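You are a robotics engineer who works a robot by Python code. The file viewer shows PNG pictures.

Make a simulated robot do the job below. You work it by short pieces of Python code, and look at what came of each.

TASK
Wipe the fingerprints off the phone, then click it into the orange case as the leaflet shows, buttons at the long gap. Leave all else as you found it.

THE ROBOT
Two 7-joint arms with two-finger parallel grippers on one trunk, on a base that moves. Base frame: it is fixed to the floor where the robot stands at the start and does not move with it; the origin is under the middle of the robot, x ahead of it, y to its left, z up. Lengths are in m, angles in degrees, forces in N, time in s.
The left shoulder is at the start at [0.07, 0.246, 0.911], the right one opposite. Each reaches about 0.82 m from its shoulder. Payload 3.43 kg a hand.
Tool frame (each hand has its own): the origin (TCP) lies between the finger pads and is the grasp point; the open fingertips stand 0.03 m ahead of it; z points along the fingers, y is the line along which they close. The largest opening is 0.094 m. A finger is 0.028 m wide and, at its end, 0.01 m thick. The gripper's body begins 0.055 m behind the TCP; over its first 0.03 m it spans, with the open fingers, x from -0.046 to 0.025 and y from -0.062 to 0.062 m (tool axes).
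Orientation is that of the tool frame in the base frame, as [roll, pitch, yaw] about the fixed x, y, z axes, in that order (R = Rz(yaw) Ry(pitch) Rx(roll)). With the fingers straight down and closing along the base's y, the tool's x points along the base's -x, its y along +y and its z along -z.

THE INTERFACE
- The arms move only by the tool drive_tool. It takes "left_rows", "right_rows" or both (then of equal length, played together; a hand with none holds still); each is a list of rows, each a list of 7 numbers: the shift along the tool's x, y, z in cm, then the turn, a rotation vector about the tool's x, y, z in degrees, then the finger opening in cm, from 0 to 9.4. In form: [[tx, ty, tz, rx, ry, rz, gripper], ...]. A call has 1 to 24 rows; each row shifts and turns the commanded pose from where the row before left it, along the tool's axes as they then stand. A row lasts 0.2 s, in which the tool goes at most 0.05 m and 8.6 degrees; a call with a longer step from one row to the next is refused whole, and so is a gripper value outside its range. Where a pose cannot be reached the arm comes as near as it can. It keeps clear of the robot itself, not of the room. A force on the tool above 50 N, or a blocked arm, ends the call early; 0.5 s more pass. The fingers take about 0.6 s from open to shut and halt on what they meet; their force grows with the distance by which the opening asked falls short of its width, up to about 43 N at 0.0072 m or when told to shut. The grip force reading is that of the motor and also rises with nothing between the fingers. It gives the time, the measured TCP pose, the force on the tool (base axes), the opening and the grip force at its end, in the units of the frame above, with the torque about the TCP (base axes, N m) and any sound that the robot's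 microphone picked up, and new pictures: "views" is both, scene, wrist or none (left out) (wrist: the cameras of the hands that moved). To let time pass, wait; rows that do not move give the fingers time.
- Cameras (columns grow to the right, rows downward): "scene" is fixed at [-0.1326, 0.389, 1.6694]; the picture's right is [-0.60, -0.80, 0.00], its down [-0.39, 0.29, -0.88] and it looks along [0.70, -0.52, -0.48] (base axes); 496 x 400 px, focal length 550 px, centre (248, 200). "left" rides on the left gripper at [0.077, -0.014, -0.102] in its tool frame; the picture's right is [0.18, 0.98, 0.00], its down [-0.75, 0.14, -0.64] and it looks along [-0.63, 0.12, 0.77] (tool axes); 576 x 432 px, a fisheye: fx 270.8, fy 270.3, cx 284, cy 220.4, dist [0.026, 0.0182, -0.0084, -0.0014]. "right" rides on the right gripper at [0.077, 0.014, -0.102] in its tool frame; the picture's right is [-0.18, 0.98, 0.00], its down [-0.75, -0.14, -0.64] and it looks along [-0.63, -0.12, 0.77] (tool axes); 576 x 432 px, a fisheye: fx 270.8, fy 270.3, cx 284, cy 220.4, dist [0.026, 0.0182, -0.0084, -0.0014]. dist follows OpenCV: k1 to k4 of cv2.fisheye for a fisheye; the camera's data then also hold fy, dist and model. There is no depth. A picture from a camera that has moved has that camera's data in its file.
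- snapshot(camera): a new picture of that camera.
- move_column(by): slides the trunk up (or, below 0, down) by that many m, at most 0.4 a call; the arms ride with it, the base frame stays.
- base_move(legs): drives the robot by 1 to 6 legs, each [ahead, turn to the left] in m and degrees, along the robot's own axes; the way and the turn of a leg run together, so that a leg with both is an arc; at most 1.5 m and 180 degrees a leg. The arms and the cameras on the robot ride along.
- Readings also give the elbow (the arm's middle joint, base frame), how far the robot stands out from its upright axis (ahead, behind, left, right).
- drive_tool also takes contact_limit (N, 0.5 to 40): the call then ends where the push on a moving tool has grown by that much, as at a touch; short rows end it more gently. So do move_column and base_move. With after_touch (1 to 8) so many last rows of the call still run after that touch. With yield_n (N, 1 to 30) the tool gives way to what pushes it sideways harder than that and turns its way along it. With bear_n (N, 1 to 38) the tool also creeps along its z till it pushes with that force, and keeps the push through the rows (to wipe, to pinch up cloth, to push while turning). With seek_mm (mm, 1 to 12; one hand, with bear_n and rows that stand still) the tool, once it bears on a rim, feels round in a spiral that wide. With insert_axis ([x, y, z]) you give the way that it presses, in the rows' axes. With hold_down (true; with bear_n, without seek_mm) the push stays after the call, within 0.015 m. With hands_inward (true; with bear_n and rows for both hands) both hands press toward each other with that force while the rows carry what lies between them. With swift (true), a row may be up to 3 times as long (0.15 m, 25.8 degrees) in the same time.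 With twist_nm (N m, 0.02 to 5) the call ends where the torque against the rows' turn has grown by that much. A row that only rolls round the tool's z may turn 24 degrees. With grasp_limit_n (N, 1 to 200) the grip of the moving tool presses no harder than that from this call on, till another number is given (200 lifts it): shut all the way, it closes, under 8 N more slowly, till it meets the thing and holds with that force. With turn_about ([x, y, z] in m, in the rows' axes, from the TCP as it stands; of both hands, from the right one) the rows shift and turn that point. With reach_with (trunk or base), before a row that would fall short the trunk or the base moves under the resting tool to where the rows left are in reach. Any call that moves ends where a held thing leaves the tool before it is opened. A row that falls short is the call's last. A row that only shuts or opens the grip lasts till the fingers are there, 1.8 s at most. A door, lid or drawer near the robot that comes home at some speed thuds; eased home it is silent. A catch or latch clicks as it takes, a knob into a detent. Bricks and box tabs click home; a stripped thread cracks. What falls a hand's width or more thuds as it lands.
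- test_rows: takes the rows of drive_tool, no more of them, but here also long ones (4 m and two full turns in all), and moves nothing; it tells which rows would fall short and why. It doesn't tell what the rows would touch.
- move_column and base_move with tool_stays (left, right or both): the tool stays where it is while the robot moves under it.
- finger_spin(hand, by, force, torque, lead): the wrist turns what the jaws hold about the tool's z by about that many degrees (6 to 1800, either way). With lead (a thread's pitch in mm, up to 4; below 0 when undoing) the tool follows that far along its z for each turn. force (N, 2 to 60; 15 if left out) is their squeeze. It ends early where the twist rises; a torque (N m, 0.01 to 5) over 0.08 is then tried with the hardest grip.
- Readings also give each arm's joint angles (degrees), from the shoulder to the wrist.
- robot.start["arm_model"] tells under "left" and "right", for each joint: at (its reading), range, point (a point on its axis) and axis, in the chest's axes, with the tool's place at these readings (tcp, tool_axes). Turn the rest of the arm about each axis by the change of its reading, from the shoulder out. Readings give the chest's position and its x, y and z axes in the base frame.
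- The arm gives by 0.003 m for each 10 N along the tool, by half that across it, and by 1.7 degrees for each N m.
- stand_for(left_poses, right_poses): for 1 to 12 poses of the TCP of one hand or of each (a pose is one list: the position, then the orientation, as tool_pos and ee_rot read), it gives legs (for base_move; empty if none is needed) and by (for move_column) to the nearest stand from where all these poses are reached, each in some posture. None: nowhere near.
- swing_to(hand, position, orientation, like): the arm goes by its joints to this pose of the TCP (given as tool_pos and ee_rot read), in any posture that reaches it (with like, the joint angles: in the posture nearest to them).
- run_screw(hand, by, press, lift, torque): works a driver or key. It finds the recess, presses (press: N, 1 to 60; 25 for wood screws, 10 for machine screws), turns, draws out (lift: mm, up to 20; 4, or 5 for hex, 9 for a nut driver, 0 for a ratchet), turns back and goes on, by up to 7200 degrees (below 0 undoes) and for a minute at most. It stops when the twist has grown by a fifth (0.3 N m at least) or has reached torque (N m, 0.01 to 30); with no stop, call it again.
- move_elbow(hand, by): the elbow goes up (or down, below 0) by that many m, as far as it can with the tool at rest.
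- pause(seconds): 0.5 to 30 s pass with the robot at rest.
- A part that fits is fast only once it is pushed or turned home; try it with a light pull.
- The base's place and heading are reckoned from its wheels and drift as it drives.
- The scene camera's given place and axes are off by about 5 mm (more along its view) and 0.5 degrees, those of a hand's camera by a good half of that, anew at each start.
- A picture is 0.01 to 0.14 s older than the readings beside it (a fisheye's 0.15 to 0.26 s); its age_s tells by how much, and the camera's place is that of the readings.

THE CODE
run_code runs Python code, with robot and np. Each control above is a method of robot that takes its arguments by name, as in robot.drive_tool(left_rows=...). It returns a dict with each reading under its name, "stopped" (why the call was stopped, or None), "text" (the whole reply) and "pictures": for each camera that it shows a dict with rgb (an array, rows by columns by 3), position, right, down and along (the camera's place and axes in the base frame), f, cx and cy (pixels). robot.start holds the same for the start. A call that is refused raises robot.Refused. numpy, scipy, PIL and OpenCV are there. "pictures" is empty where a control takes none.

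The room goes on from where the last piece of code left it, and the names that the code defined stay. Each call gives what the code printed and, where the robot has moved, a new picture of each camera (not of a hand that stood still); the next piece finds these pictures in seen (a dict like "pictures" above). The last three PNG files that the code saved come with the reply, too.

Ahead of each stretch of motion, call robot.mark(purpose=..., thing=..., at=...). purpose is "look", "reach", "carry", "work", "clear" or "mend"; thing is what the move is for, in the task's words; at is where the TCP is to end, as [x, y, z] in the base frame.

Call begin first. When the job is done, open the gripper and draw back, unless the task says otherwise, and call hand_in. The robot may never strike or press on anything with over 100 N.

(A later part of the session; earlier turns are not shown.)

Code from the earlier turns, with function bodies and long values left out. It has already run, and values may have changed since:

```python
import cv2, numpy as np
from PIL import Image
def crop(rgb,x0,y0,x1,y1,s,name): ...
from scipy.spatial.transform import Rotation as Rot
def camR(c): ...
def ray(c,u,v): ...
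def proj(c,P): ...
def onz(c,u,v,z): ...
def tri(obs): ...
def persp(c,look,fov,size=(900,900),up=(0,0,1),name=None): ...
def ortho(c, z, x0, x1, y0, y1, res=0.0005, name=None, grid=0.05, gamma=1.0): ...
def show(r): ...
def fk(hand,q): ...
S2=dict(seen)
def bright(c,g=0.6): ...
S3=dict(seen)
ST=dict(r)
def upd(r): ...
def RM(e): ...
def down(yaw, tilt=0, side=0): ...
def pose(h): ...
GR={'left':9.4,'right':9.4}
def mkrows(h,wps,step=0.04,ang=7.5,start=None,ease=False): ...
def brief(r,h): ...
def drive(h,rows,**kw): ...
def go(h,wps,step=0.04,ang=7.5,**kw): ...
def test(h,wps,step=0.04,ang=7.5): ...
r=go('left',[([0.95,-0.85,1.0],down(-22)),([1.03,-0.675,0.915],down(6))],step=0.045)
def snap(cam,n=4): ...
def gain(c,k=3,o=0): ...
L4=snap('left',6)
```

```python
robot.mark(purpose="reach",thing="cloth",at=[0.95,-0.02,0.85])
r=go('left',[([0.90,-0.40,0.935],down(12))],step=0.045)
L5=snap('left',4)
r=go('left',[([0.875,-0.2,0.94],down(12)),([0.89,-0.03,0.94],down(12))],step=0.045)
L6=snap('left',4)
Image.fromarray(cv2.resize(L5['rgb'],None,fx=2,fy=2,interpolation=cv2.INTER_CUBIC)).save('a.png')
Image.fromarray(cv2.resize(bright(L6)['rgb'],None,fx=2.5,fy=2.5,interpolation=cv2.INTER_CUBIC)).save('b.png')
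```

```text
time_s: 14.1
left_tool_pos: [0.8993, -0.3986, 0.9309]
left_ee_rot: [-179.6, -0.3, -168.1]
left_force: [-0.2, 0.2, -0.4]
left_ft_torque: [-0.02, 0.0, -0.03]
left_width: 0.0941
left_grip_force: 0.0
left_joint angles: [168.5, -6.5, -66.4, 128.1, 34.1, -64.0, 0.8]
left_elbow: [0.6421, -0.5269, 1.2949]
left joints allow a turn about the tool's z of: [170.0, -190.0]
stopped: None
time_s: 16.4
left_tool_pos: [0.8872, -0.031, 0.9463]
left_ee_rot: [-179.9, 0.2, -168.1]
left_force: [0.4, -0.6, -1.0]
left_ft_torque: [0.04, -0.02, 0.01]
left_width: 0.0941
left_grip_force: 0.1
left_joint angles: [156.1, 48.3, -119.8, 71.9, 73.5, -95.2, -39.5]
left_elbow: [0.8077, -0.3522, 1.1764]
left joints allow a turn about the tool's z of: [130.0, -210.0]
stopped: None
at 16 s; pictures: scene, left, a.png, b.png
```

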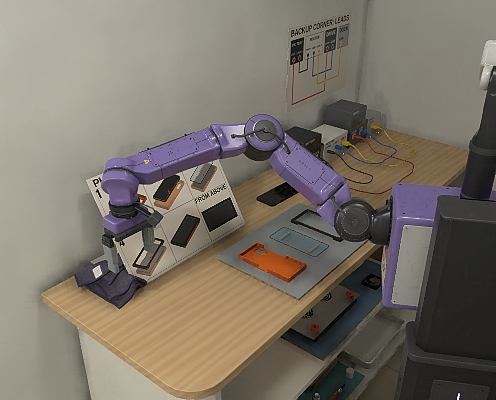

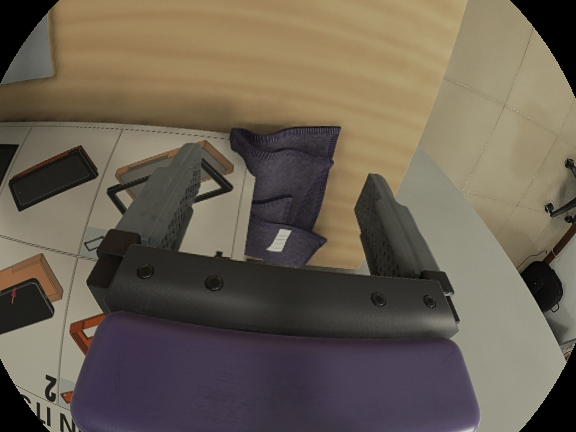

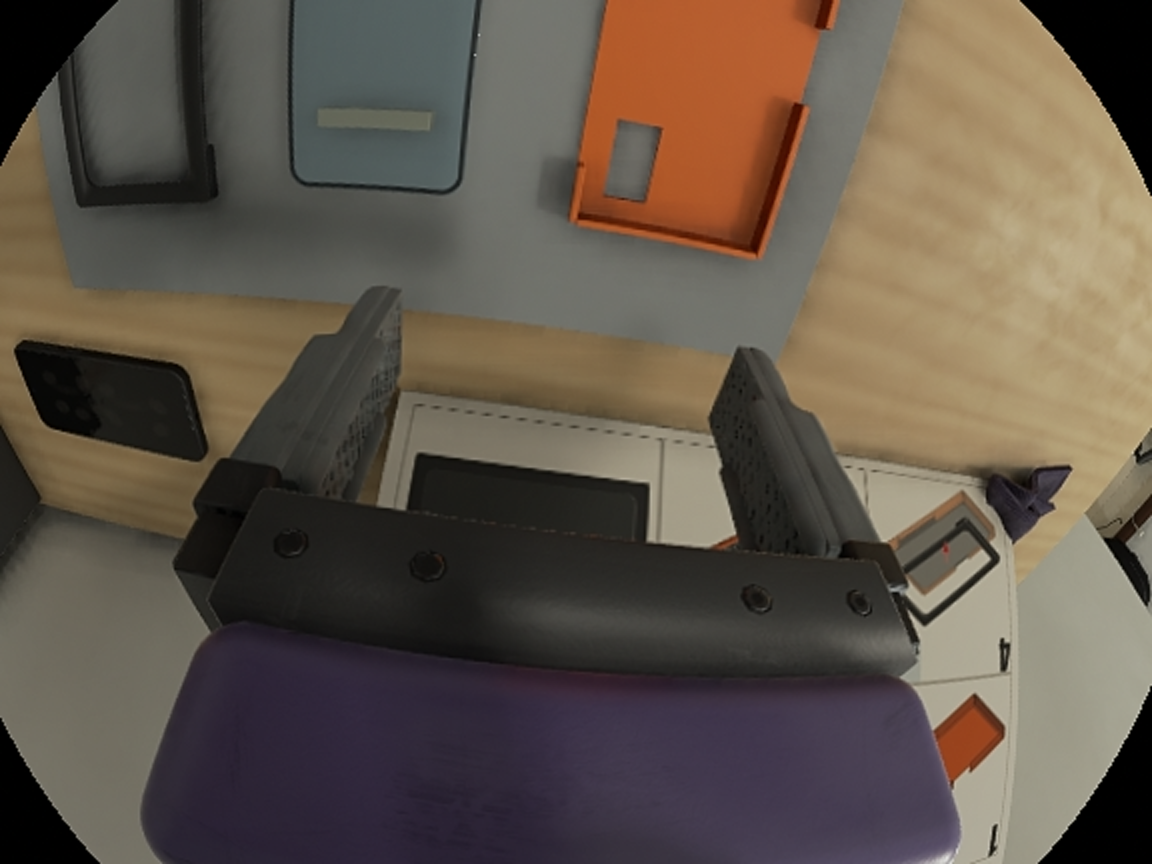

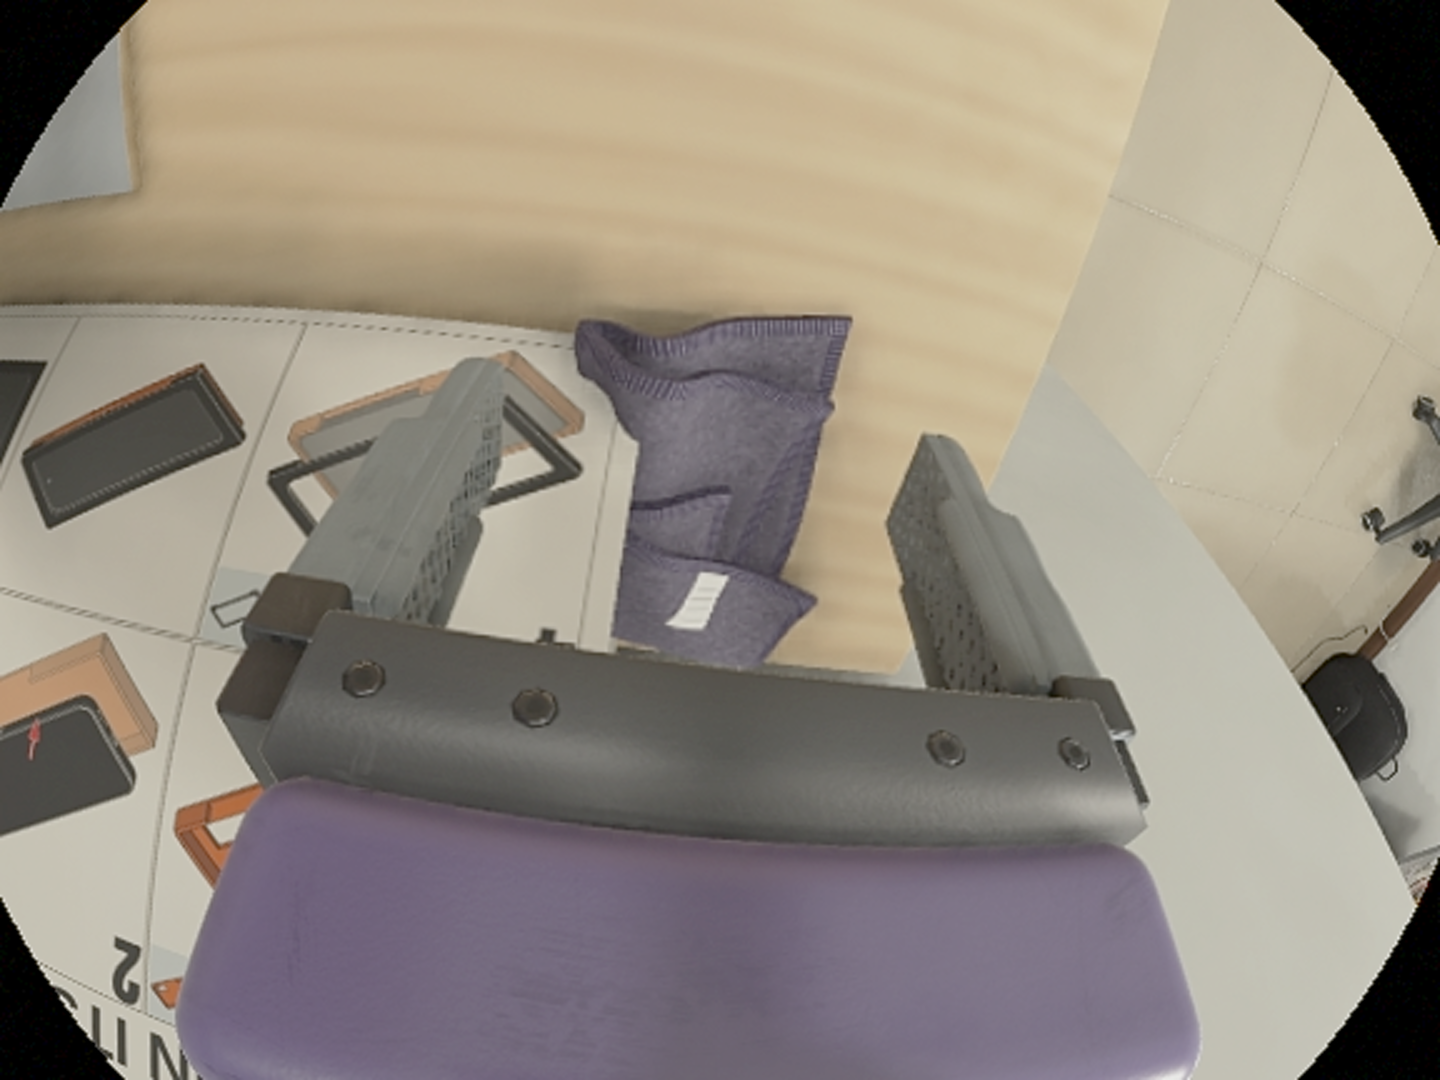

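```python
S6=dict(seen)
V6=persp(bright(L6),[0.97,-0.01,0.81],50,(1000,1000),name='a.png');
V5=persp(bright(L5),[0.93,-0.03,0.81],25,(1000,800),name='b.png');
V4=persp(bright(L4),[1.1,-0.45,0.87],70,(1000,1000),name='c.png');
```

```text
at 16 s; pictures: a.png, b.png, c.png
```

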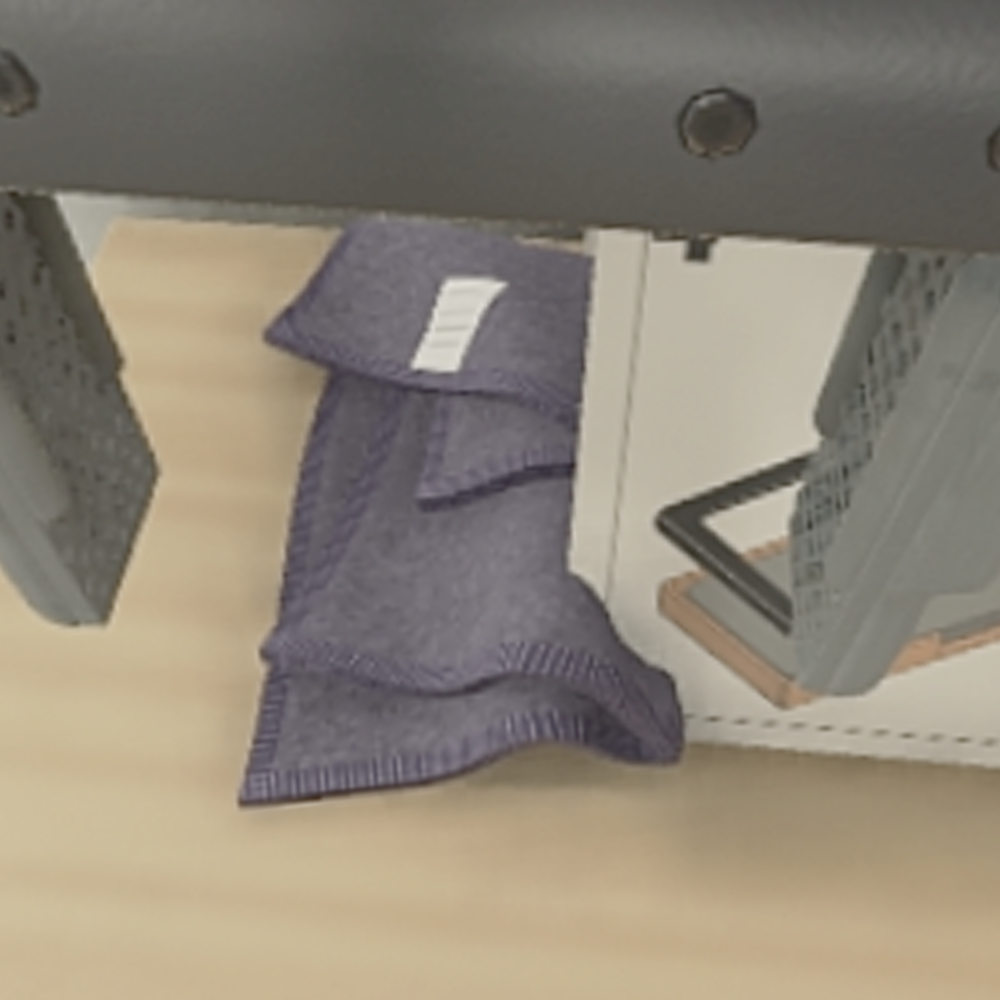

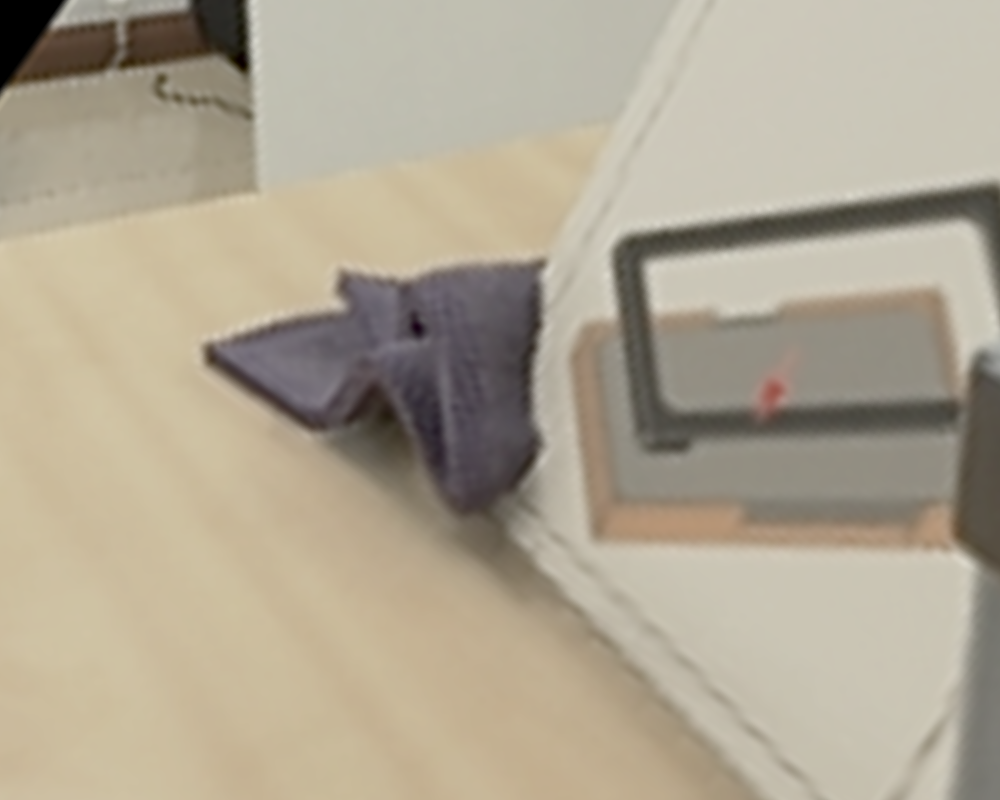

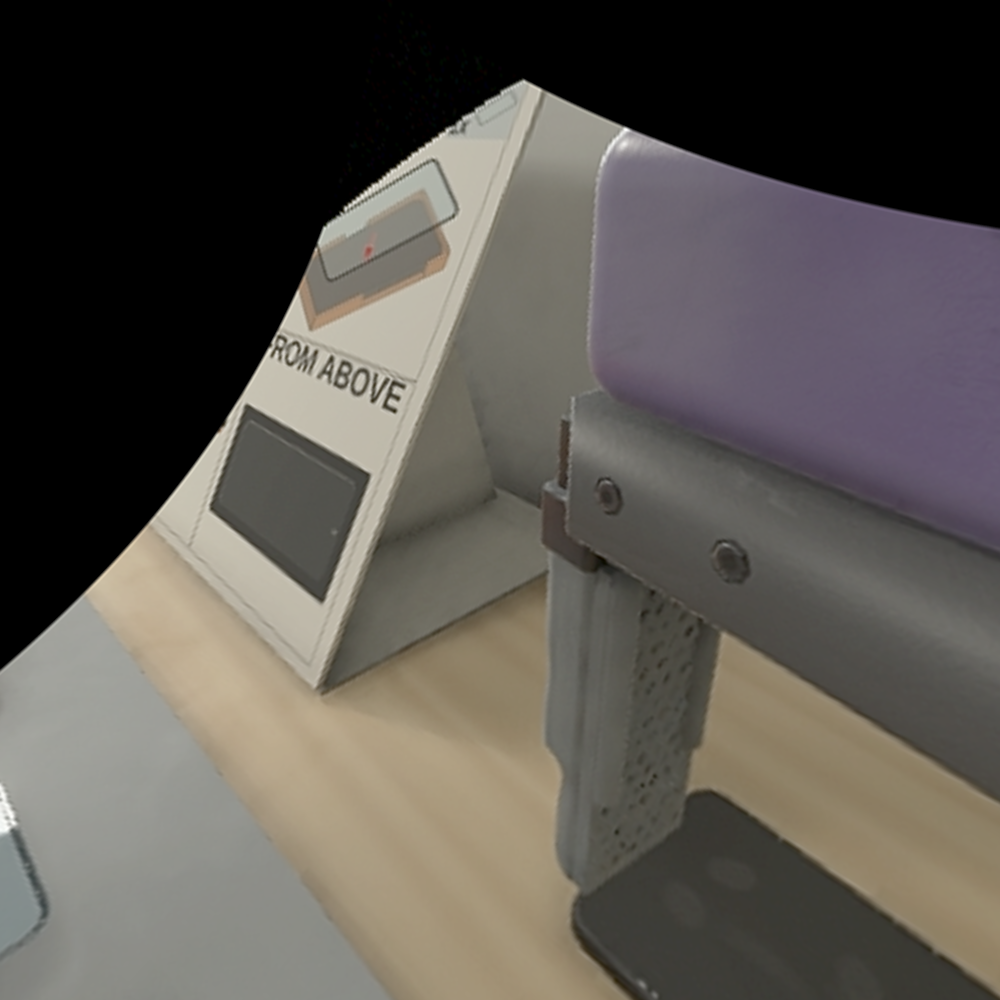

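```python
s2=S2['scene']
def sp(x,y): return (s2,60+x/6,120+y/6)
U=np.array([np.cos(np.radians(12.4)),np.sin(np.radians(12.4)),0]);Vv=np.array([-U[1],U[0],0])
def pr(n,obs):
    P,e=tri(obs);print(n,np.round(P,4),'u,v',round(P@U,3),round(P@Vv,3),e);return P
pr('FL',[(V6,240,803),(V5,207,352),sp(357,1132)])
pr('FL',[(V6,240,803),(V5,207,352)])
pr('FL',[(V6,240,803),sp(357,1132)])
pr('2nd',[(V6,262,652),(V5,340,272)])
pr('fold',[(V6,675,762),(V5,470,512)])
pr('hump lo',[(V6,550,738),(V5,378,372)])
pr('hump hi',[(V6,540,672),(V5,410,283)])
pr('lab',[(V6,412,368),sp(217,948)])
pr('lab',[(V6,458,370),sp(255,922)])
pr('lab',[(V6,507,283),sp(240,873)])
pr('lab',[(V6,447,278),sp(197,897)])
pr('flap',[(V6,264,337),sp(112,1000)])
pr('3rd',[(V6,418,502),sp(298,987)])
pr('inter',[(V6,568,573),sp(412,920),(V5,545,262)])
pr('inter',[(V6,568,573),(V5,545,262)])
ortho(bright(L6),0.815,0.85,1.1,-0.14,0.11,res=0.00025,name='a.png',grid=0.02);
```

```text
FL [0.8754 0.0209 0.8046] u,v 0.859 -0.168 [array([ 7.9, -1.5]), array([-2. , -6.8]), array([-0.1,  0.6])]
FL [0.8757 0.0236 0.8014] u,v 0.86 -0.165 [array([ 0.5, -1.5]), array([-1.5,  0.5])]
FL [0.8735 0.0212 0.808 ] u,v 0.858 -0.167 [array([0.3, 0.6]), array([-0.1, -0. ])]
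2nd [0.9078 0.0303 0.8143] u,v 0.893 -0.165 [array([ 0.5, -1.5]), array([-1.4,  0.7])]
fold [ 0.9131 -0.0706  0.8091] u,v 0.877 -0.265 [array([ 0.5, -2.2]), array([-2.3,  1.2])]
hump lo [ 0.902  -0.0429  0.8269] u,v 0.872 -0.236 [array([-0.2,  0.6]), array([ 0.6, -0.3])]
hump hi [ 0.9094 -0.0381  0.8429] u,v 0.88 -0.232 [array([ 0.4, -1.7]), array([-1.6,  0.9])]
lab [0.9964 0.0242 0.8251] u,v 0.978 -0.19 [array([-0.9, -4.4]), array([0.4, 0.3])]
lab [0.9908 0.0084 0.8352] u,v 0.969 -0.205 [array([-0.8, -3.6]), array([0.3, 0.3])]
lab [1.017  0.003  0.8434] u,v 0.994 -0.215 [array([-0.2, -2. ]), array([0.1, 0.2])]
lab [1.0206 0.0217 0.8367] u,v 1.001 -0.198 [array([-0.2, -2.3]), array([0.2, 0.2])]
flap [0.9987 0.071  0.8188] u,v 0.991 -0.145 [array([-0.2, -0.9]), array([0.1, 0.1])]
3rd [0.9548 0.0072 0.8232] u,v 0.934 -0.198 [array([-0.6, -1.6]), array([0.1, 0.1])]
inter [ 0.9358 -0.0383  0.8456] u,v 0.906 -0.238 [array([  7.7, -12. ]), array([0.3, 1.1]), array([-5.8, -4.5])]
inter [ 0.9359 -0.0371  0.843 ] u,v 0.906 -0.237 [array([ 2. , -7.5]), array([-7.3,  4.9])]
at 16 s; pictures: a.png
```

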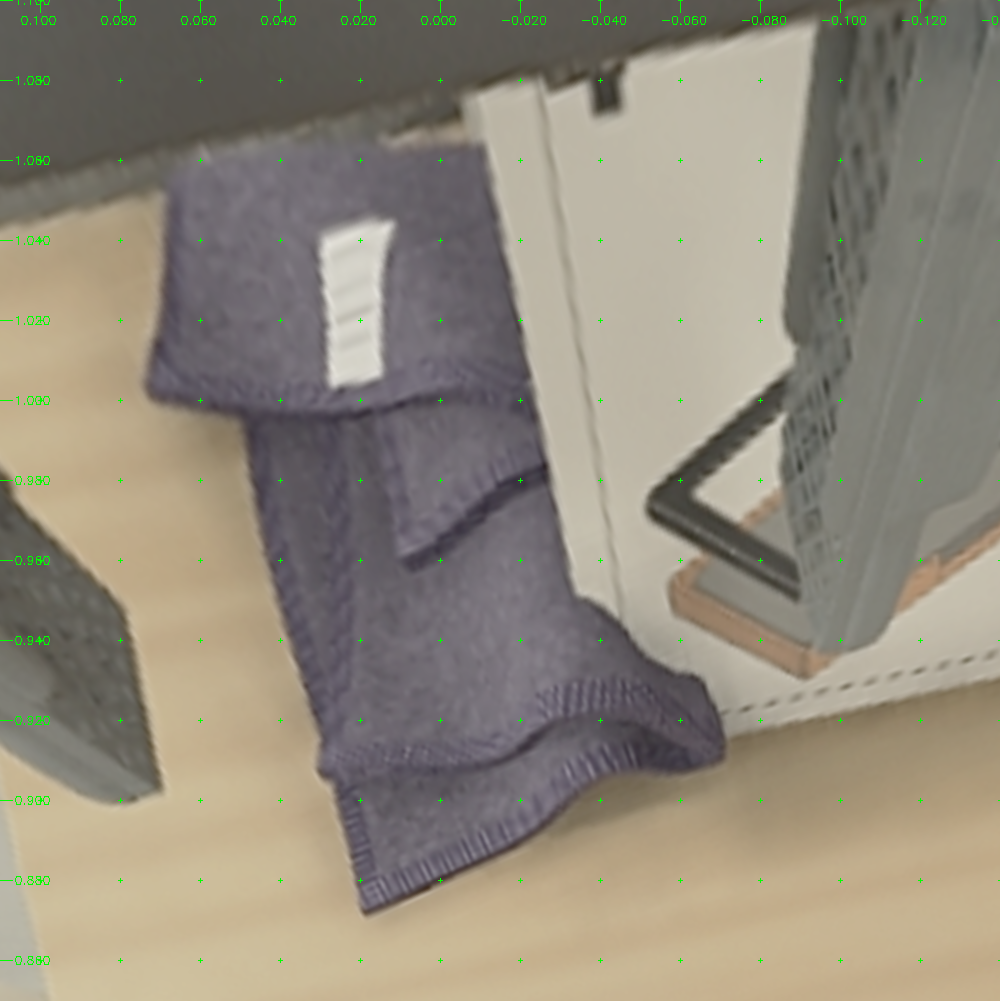

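```python
def uv(u,v,z): return u*U+v*Vv+np.array([0,0,z])
test('left',[(uv(0.90,-0.195,0.93),down(-45,2),8),(uv(0.932,-0.19,0.895),down(-77.6,4),7),(uv(0.932,-0.193,0.83),None)])
robot.mark(purpose="reach",thing="cloth",at=list(map(float,uv(0.932,-0.193,0.835))))
r=go('left',[(uv(0.89,-0.198,0.93),down(-45,2),8),(uv(0.932,-0.19,0.895),down(-77.6,4),7)])
L7=snap('left',4)
Image.fromarray(cv2.resize(bright(L7)['rgb'],None,fx=2.5,fy=2.5,interpolation=cv2.INTER_CUBIC)).save('b.png')
```

```text
15 every row is in reach
time_s: 19.8
left_tool_pos: [0.9523, 0.0153, 0.8912]
left_ee_rot: [-179.8, 3.9, 102.6]
left_force: [0.1, -0.4, -0.3]
left_ft_torque: [0.03, 0.02, -0.01]
left_width: 0.0689
left_grip_force: 0.1
left_joint angles: [158.6, 76.4, -140.2, 33.5, 108.7, -115.7, -108.3]
left_elbow: [0.8095, -0.2748, 1.0683]
left joints allow a turn about the tool's z of: [60.0, -280.0]
stopped: None
at 20 s; pictures: scene, left, b.png
```

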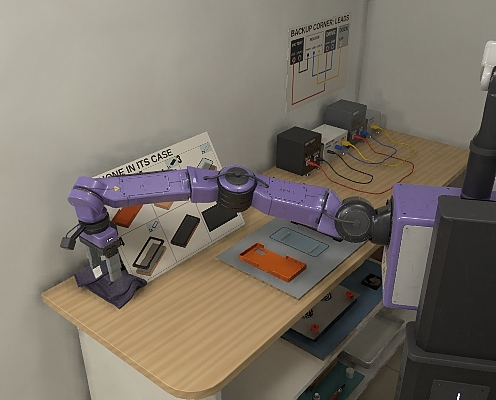

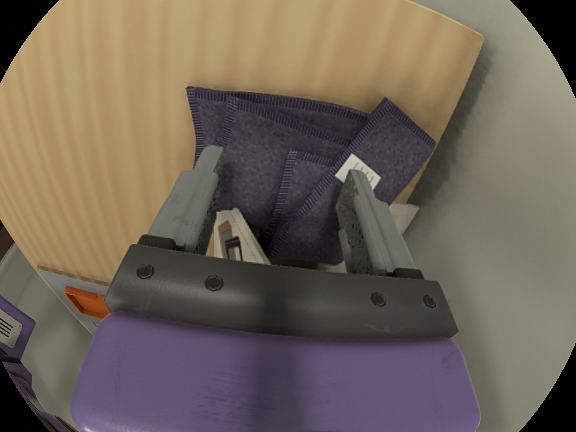

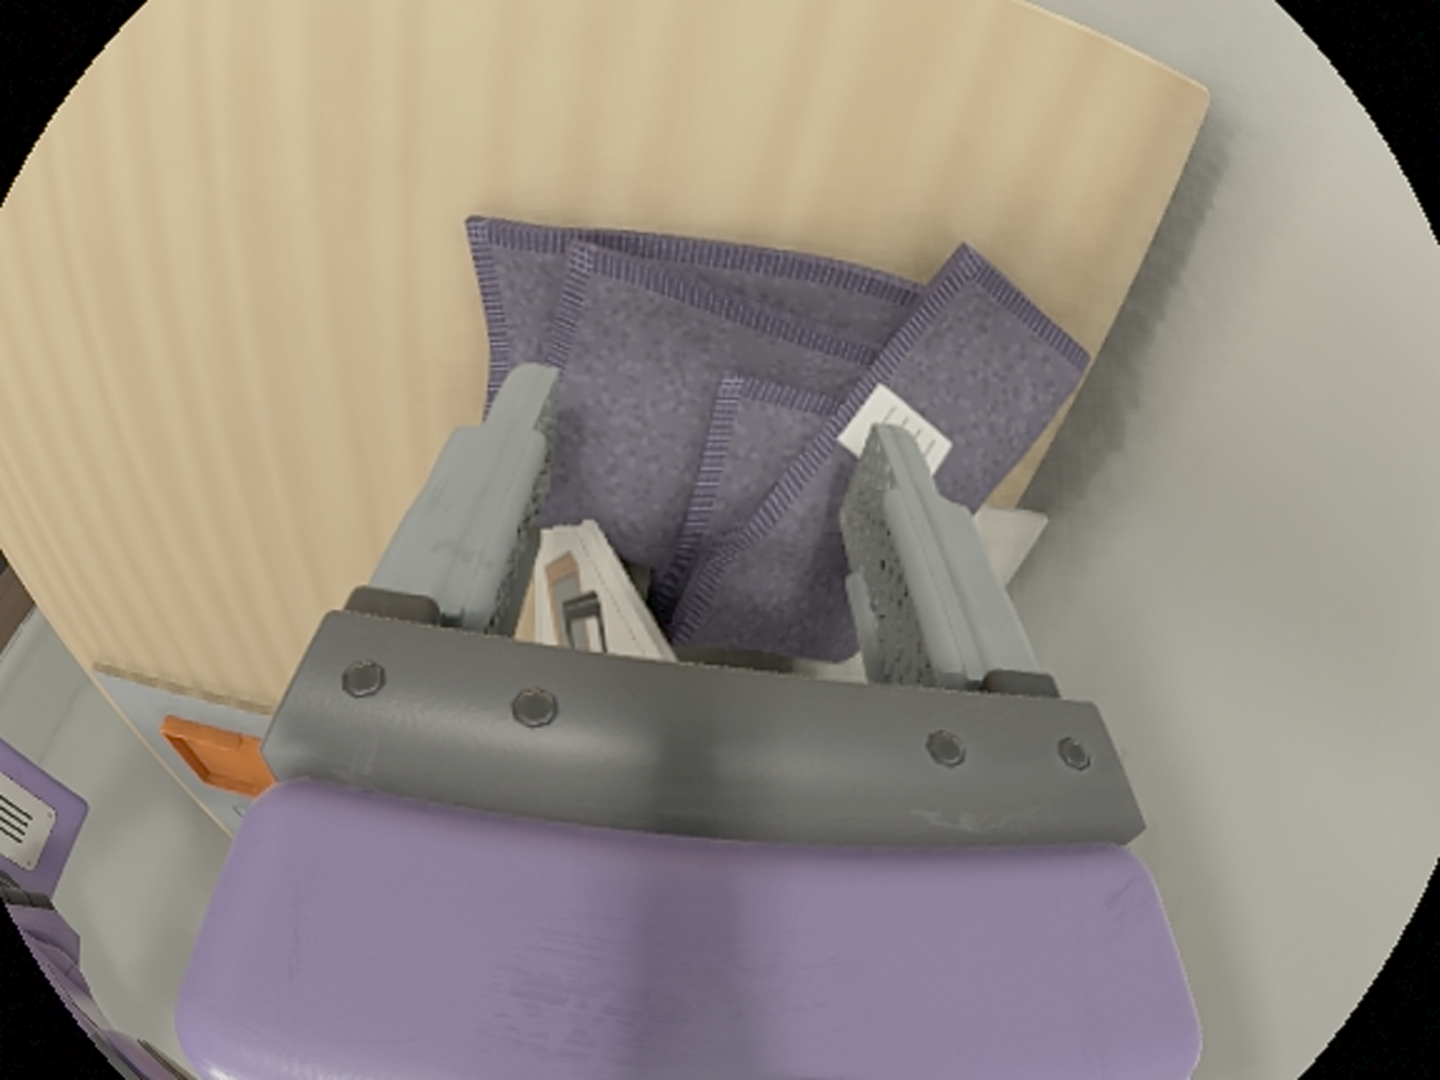

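```python
r=go('left',[(uv(0.934,-0.193,0.824),down(-77.6,4),7)],step=0.005,contact_limit=3)
L8=snap('left',4)
Image.fromarray(cv2.resize(bright(L8)['rgb'],None,fx=2.5,fy=2.5,interpolation=cv2.INTER_CUBIC)).save('b.png')
crop(snap('scene')['rgb'],50,200,170,320,8,'a.png')
```

```text
time_s: 22.9
left_tool_pos: [0.9538, 0.0134, 0.8404]
left_ee_rot: [179.9, 4.0, 102.6]
left_force: [-0.8, -0.3, 3.2]
left_ft_torque: [0.01, -0.08, 0.01]
left_width: 0.0689
left_grip_force: 0.1
left_joint angles: [149.2, 77.8, -124.5, 37.4, 100.2, -106.1, -114.2]
left_elbow: [0.8145, -0.2798, 1.0518]
left joints allow a turn about the tool's z of: [50.0, -280.0]
stopped in row 13 (left hand): the force on the tool changed by as much as was asked; the commanded pose now lies on the row's line, as far along as the tool got
stopped: stopped in row 13 (left hand): the force on the tool changed by as much as was asked; the commanded pose now lies on the row's line, as far along as the tool got
at 23 s; pictures: scene, left, b.png, a.png
```

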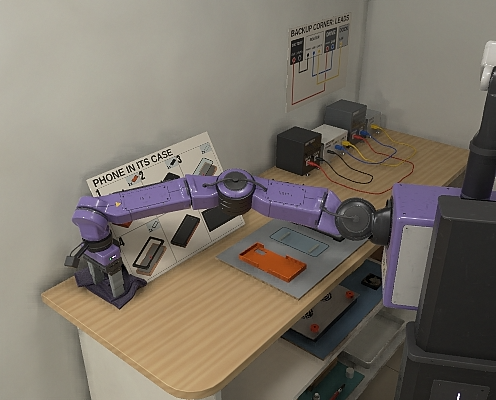

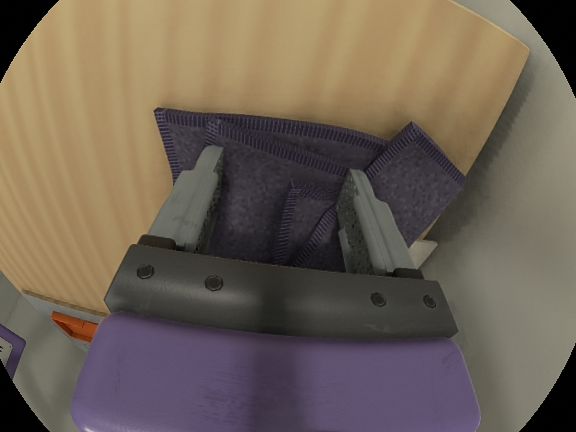

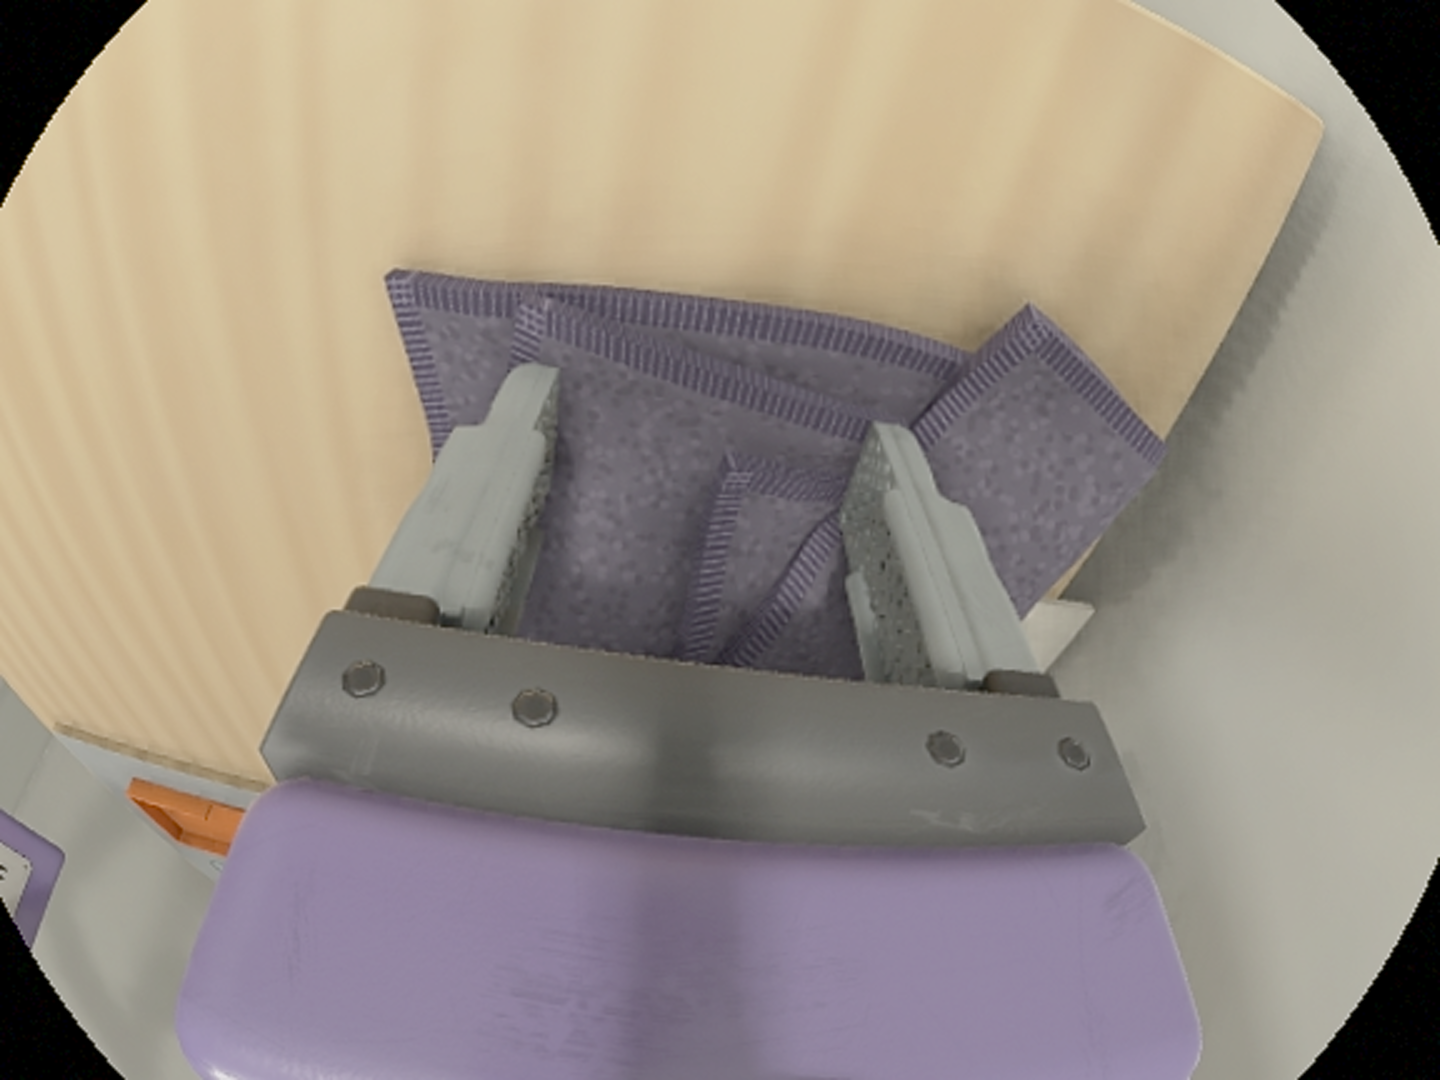

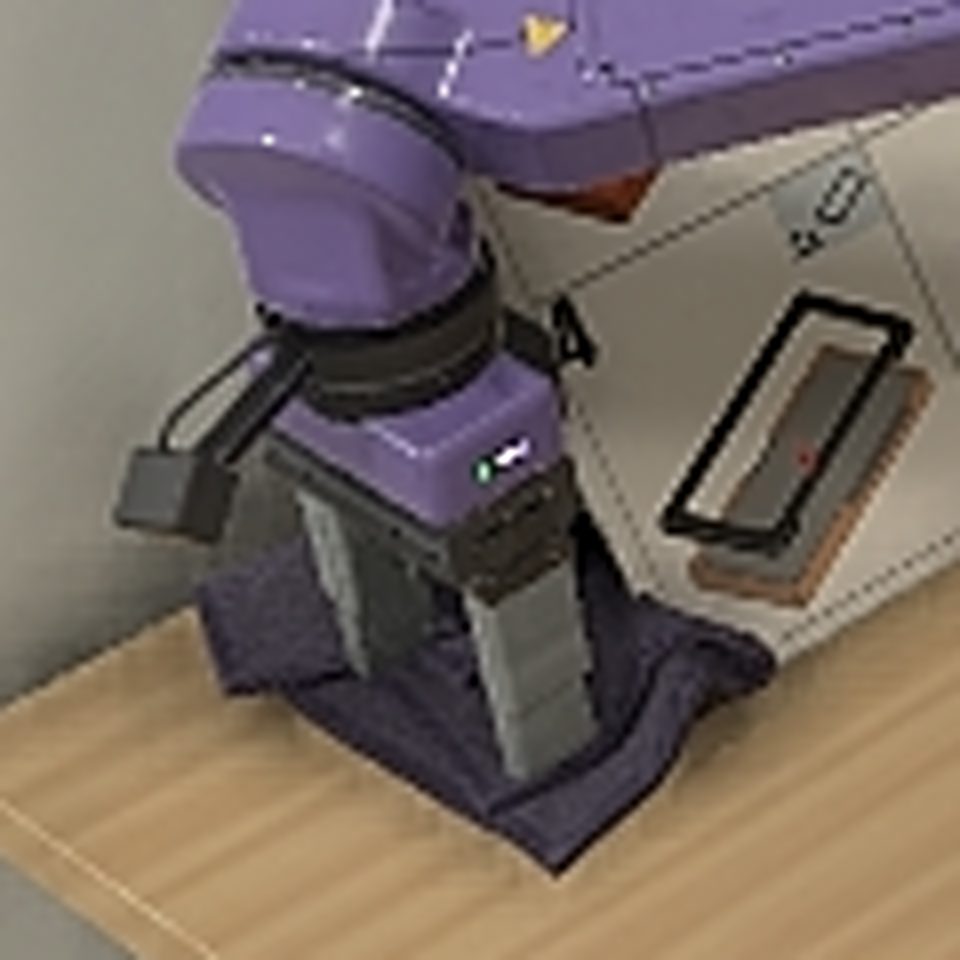

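```python
s8=snap('scene')
a=np.hstack([s2['rgb'][240:320,65:155],s8['rgb'][240:320,65:155]])
a=(255*(a/255.)**0.6).astype(np.uint8)
Image.fromarray(cv2.resize(a,None,fx=9,fy=9,interpolation=cv2.INTER_CUBIC)).save('a.png')
ims=[]
for c in (L7,L8):
    ortho(bright(c),0.815,0.85,1.08,-0.07,0.10,res=0.00025,name='t.png',grid=0.02);ims.append(np.array(Image.open('t.png')))
Image.fromarray(np.hstack(ims)).save('b.png')
```

```text
at 23 s; pictures: a.png, t.png, b.png
```

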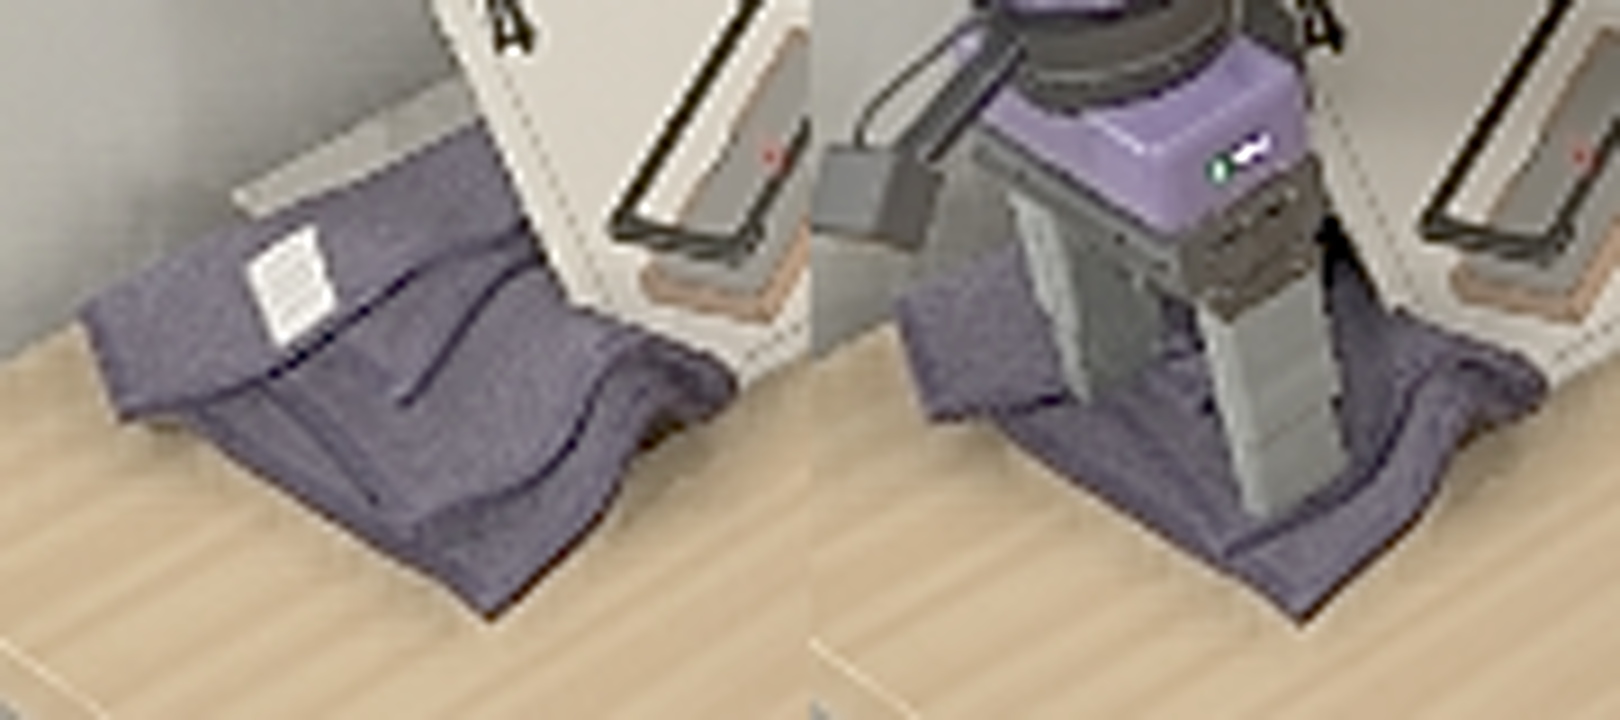

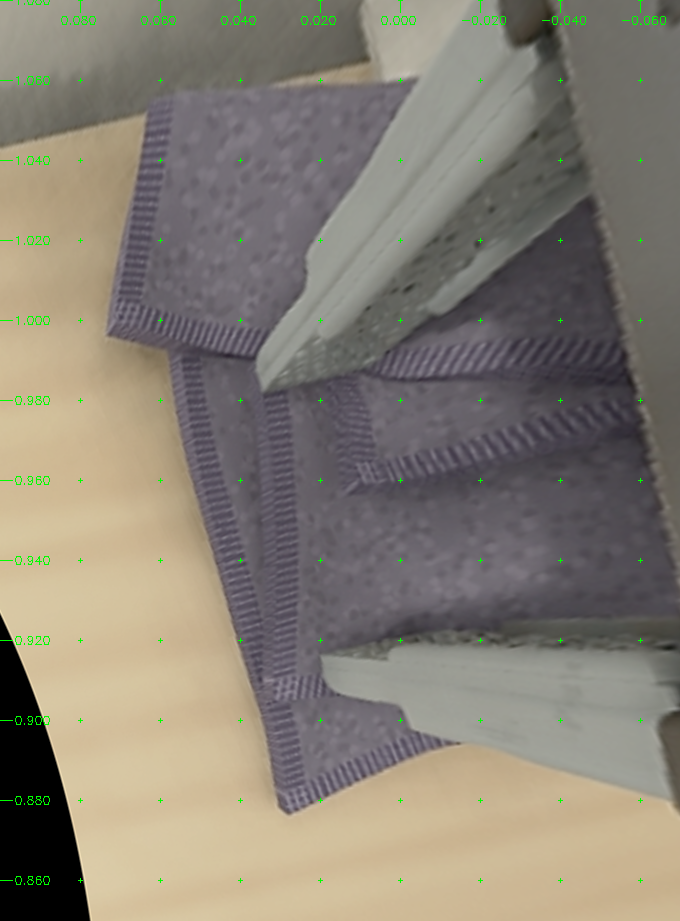

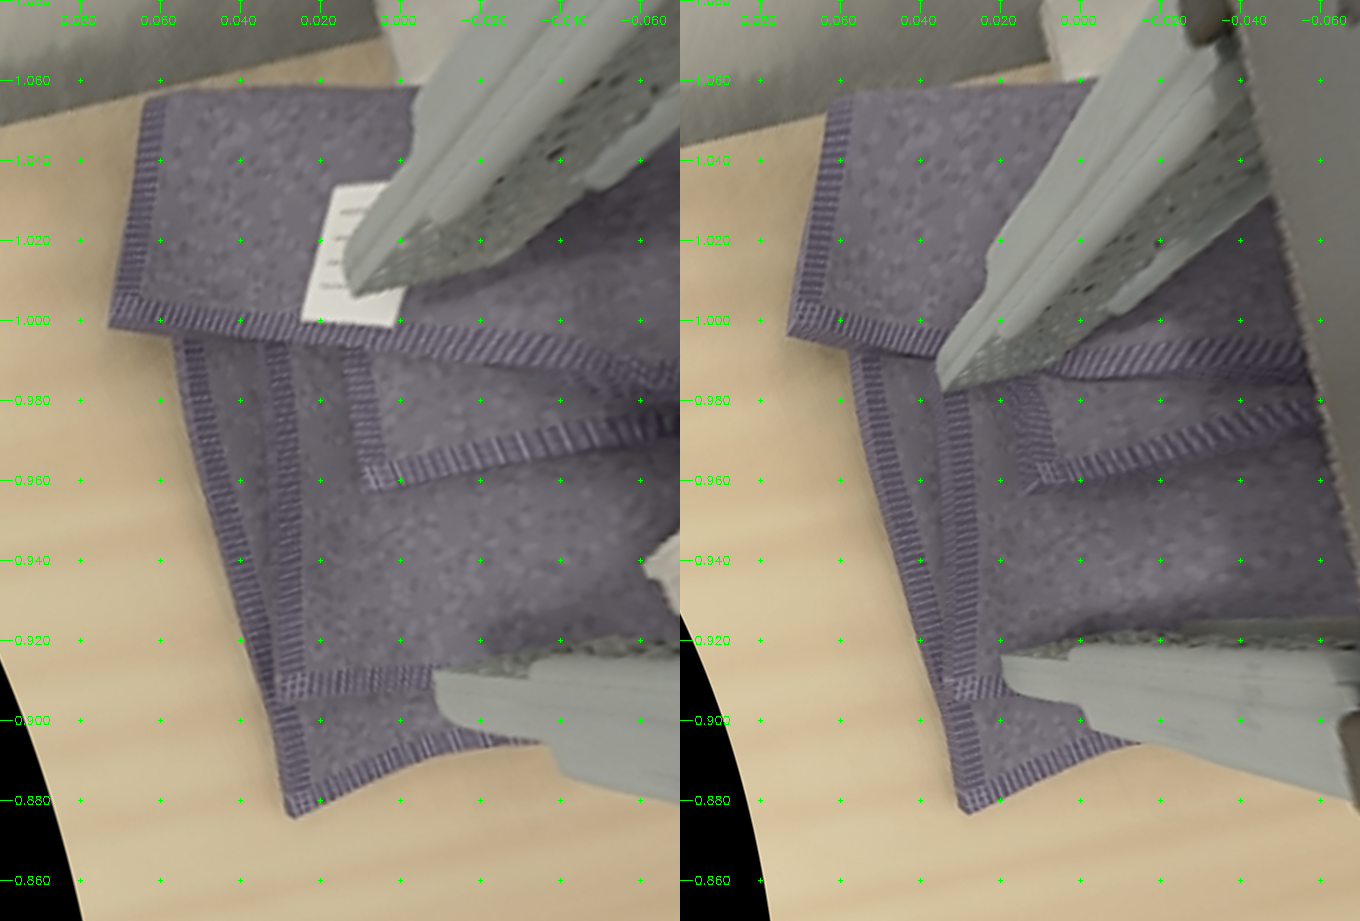

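```python
robot.mark(purpose="reach",thing="cloth",at=[0.954,0.013,0.838])
rows=[[0,0,0,0,0,0,g] for g in (7,7,6,5,4,3,2,1,0,0,0)]
r=drive('left',rows,bear_n=5)
def look(h='left',name='b.png',g=0.6,s=2.5):
    c=snap(h,4);Image.fromarray(cv2.resize(bright(c,g)['rgb'],None,fx=s,fy=s,interpolation=cv2.INTER_CUBIC)).save(name);return c
L9=look()
crop(bright(snap('scene'))['rgb'],50,220,170,330,8,'a.png')
```

```text
time_s: 26.9
left_tool_pos: [0.9547, 0.0118, 0.8396]
left_ee_rot: [179.4, 3.9, 102.6]
left_force: [1.4, 0.6, 5.6]
left_mean force: [0.74, 0.45, 4.47]
left_ft_torque: [-0.02, -0.1, 0.02]
left_width: 0.0099
left_grip_force: 42.5
left_joint angles: [149.1, 77.6, -123.9, 38.0, 99.7, -105.4, -114.7]
left_elbow: [0.8136, -0.2773, 1.0522]
left joints allow a turn about the tool's z of: [50.0, -280.0]
stopped: None
at 28 s; pictures: scene, left, b.png, a.png
```

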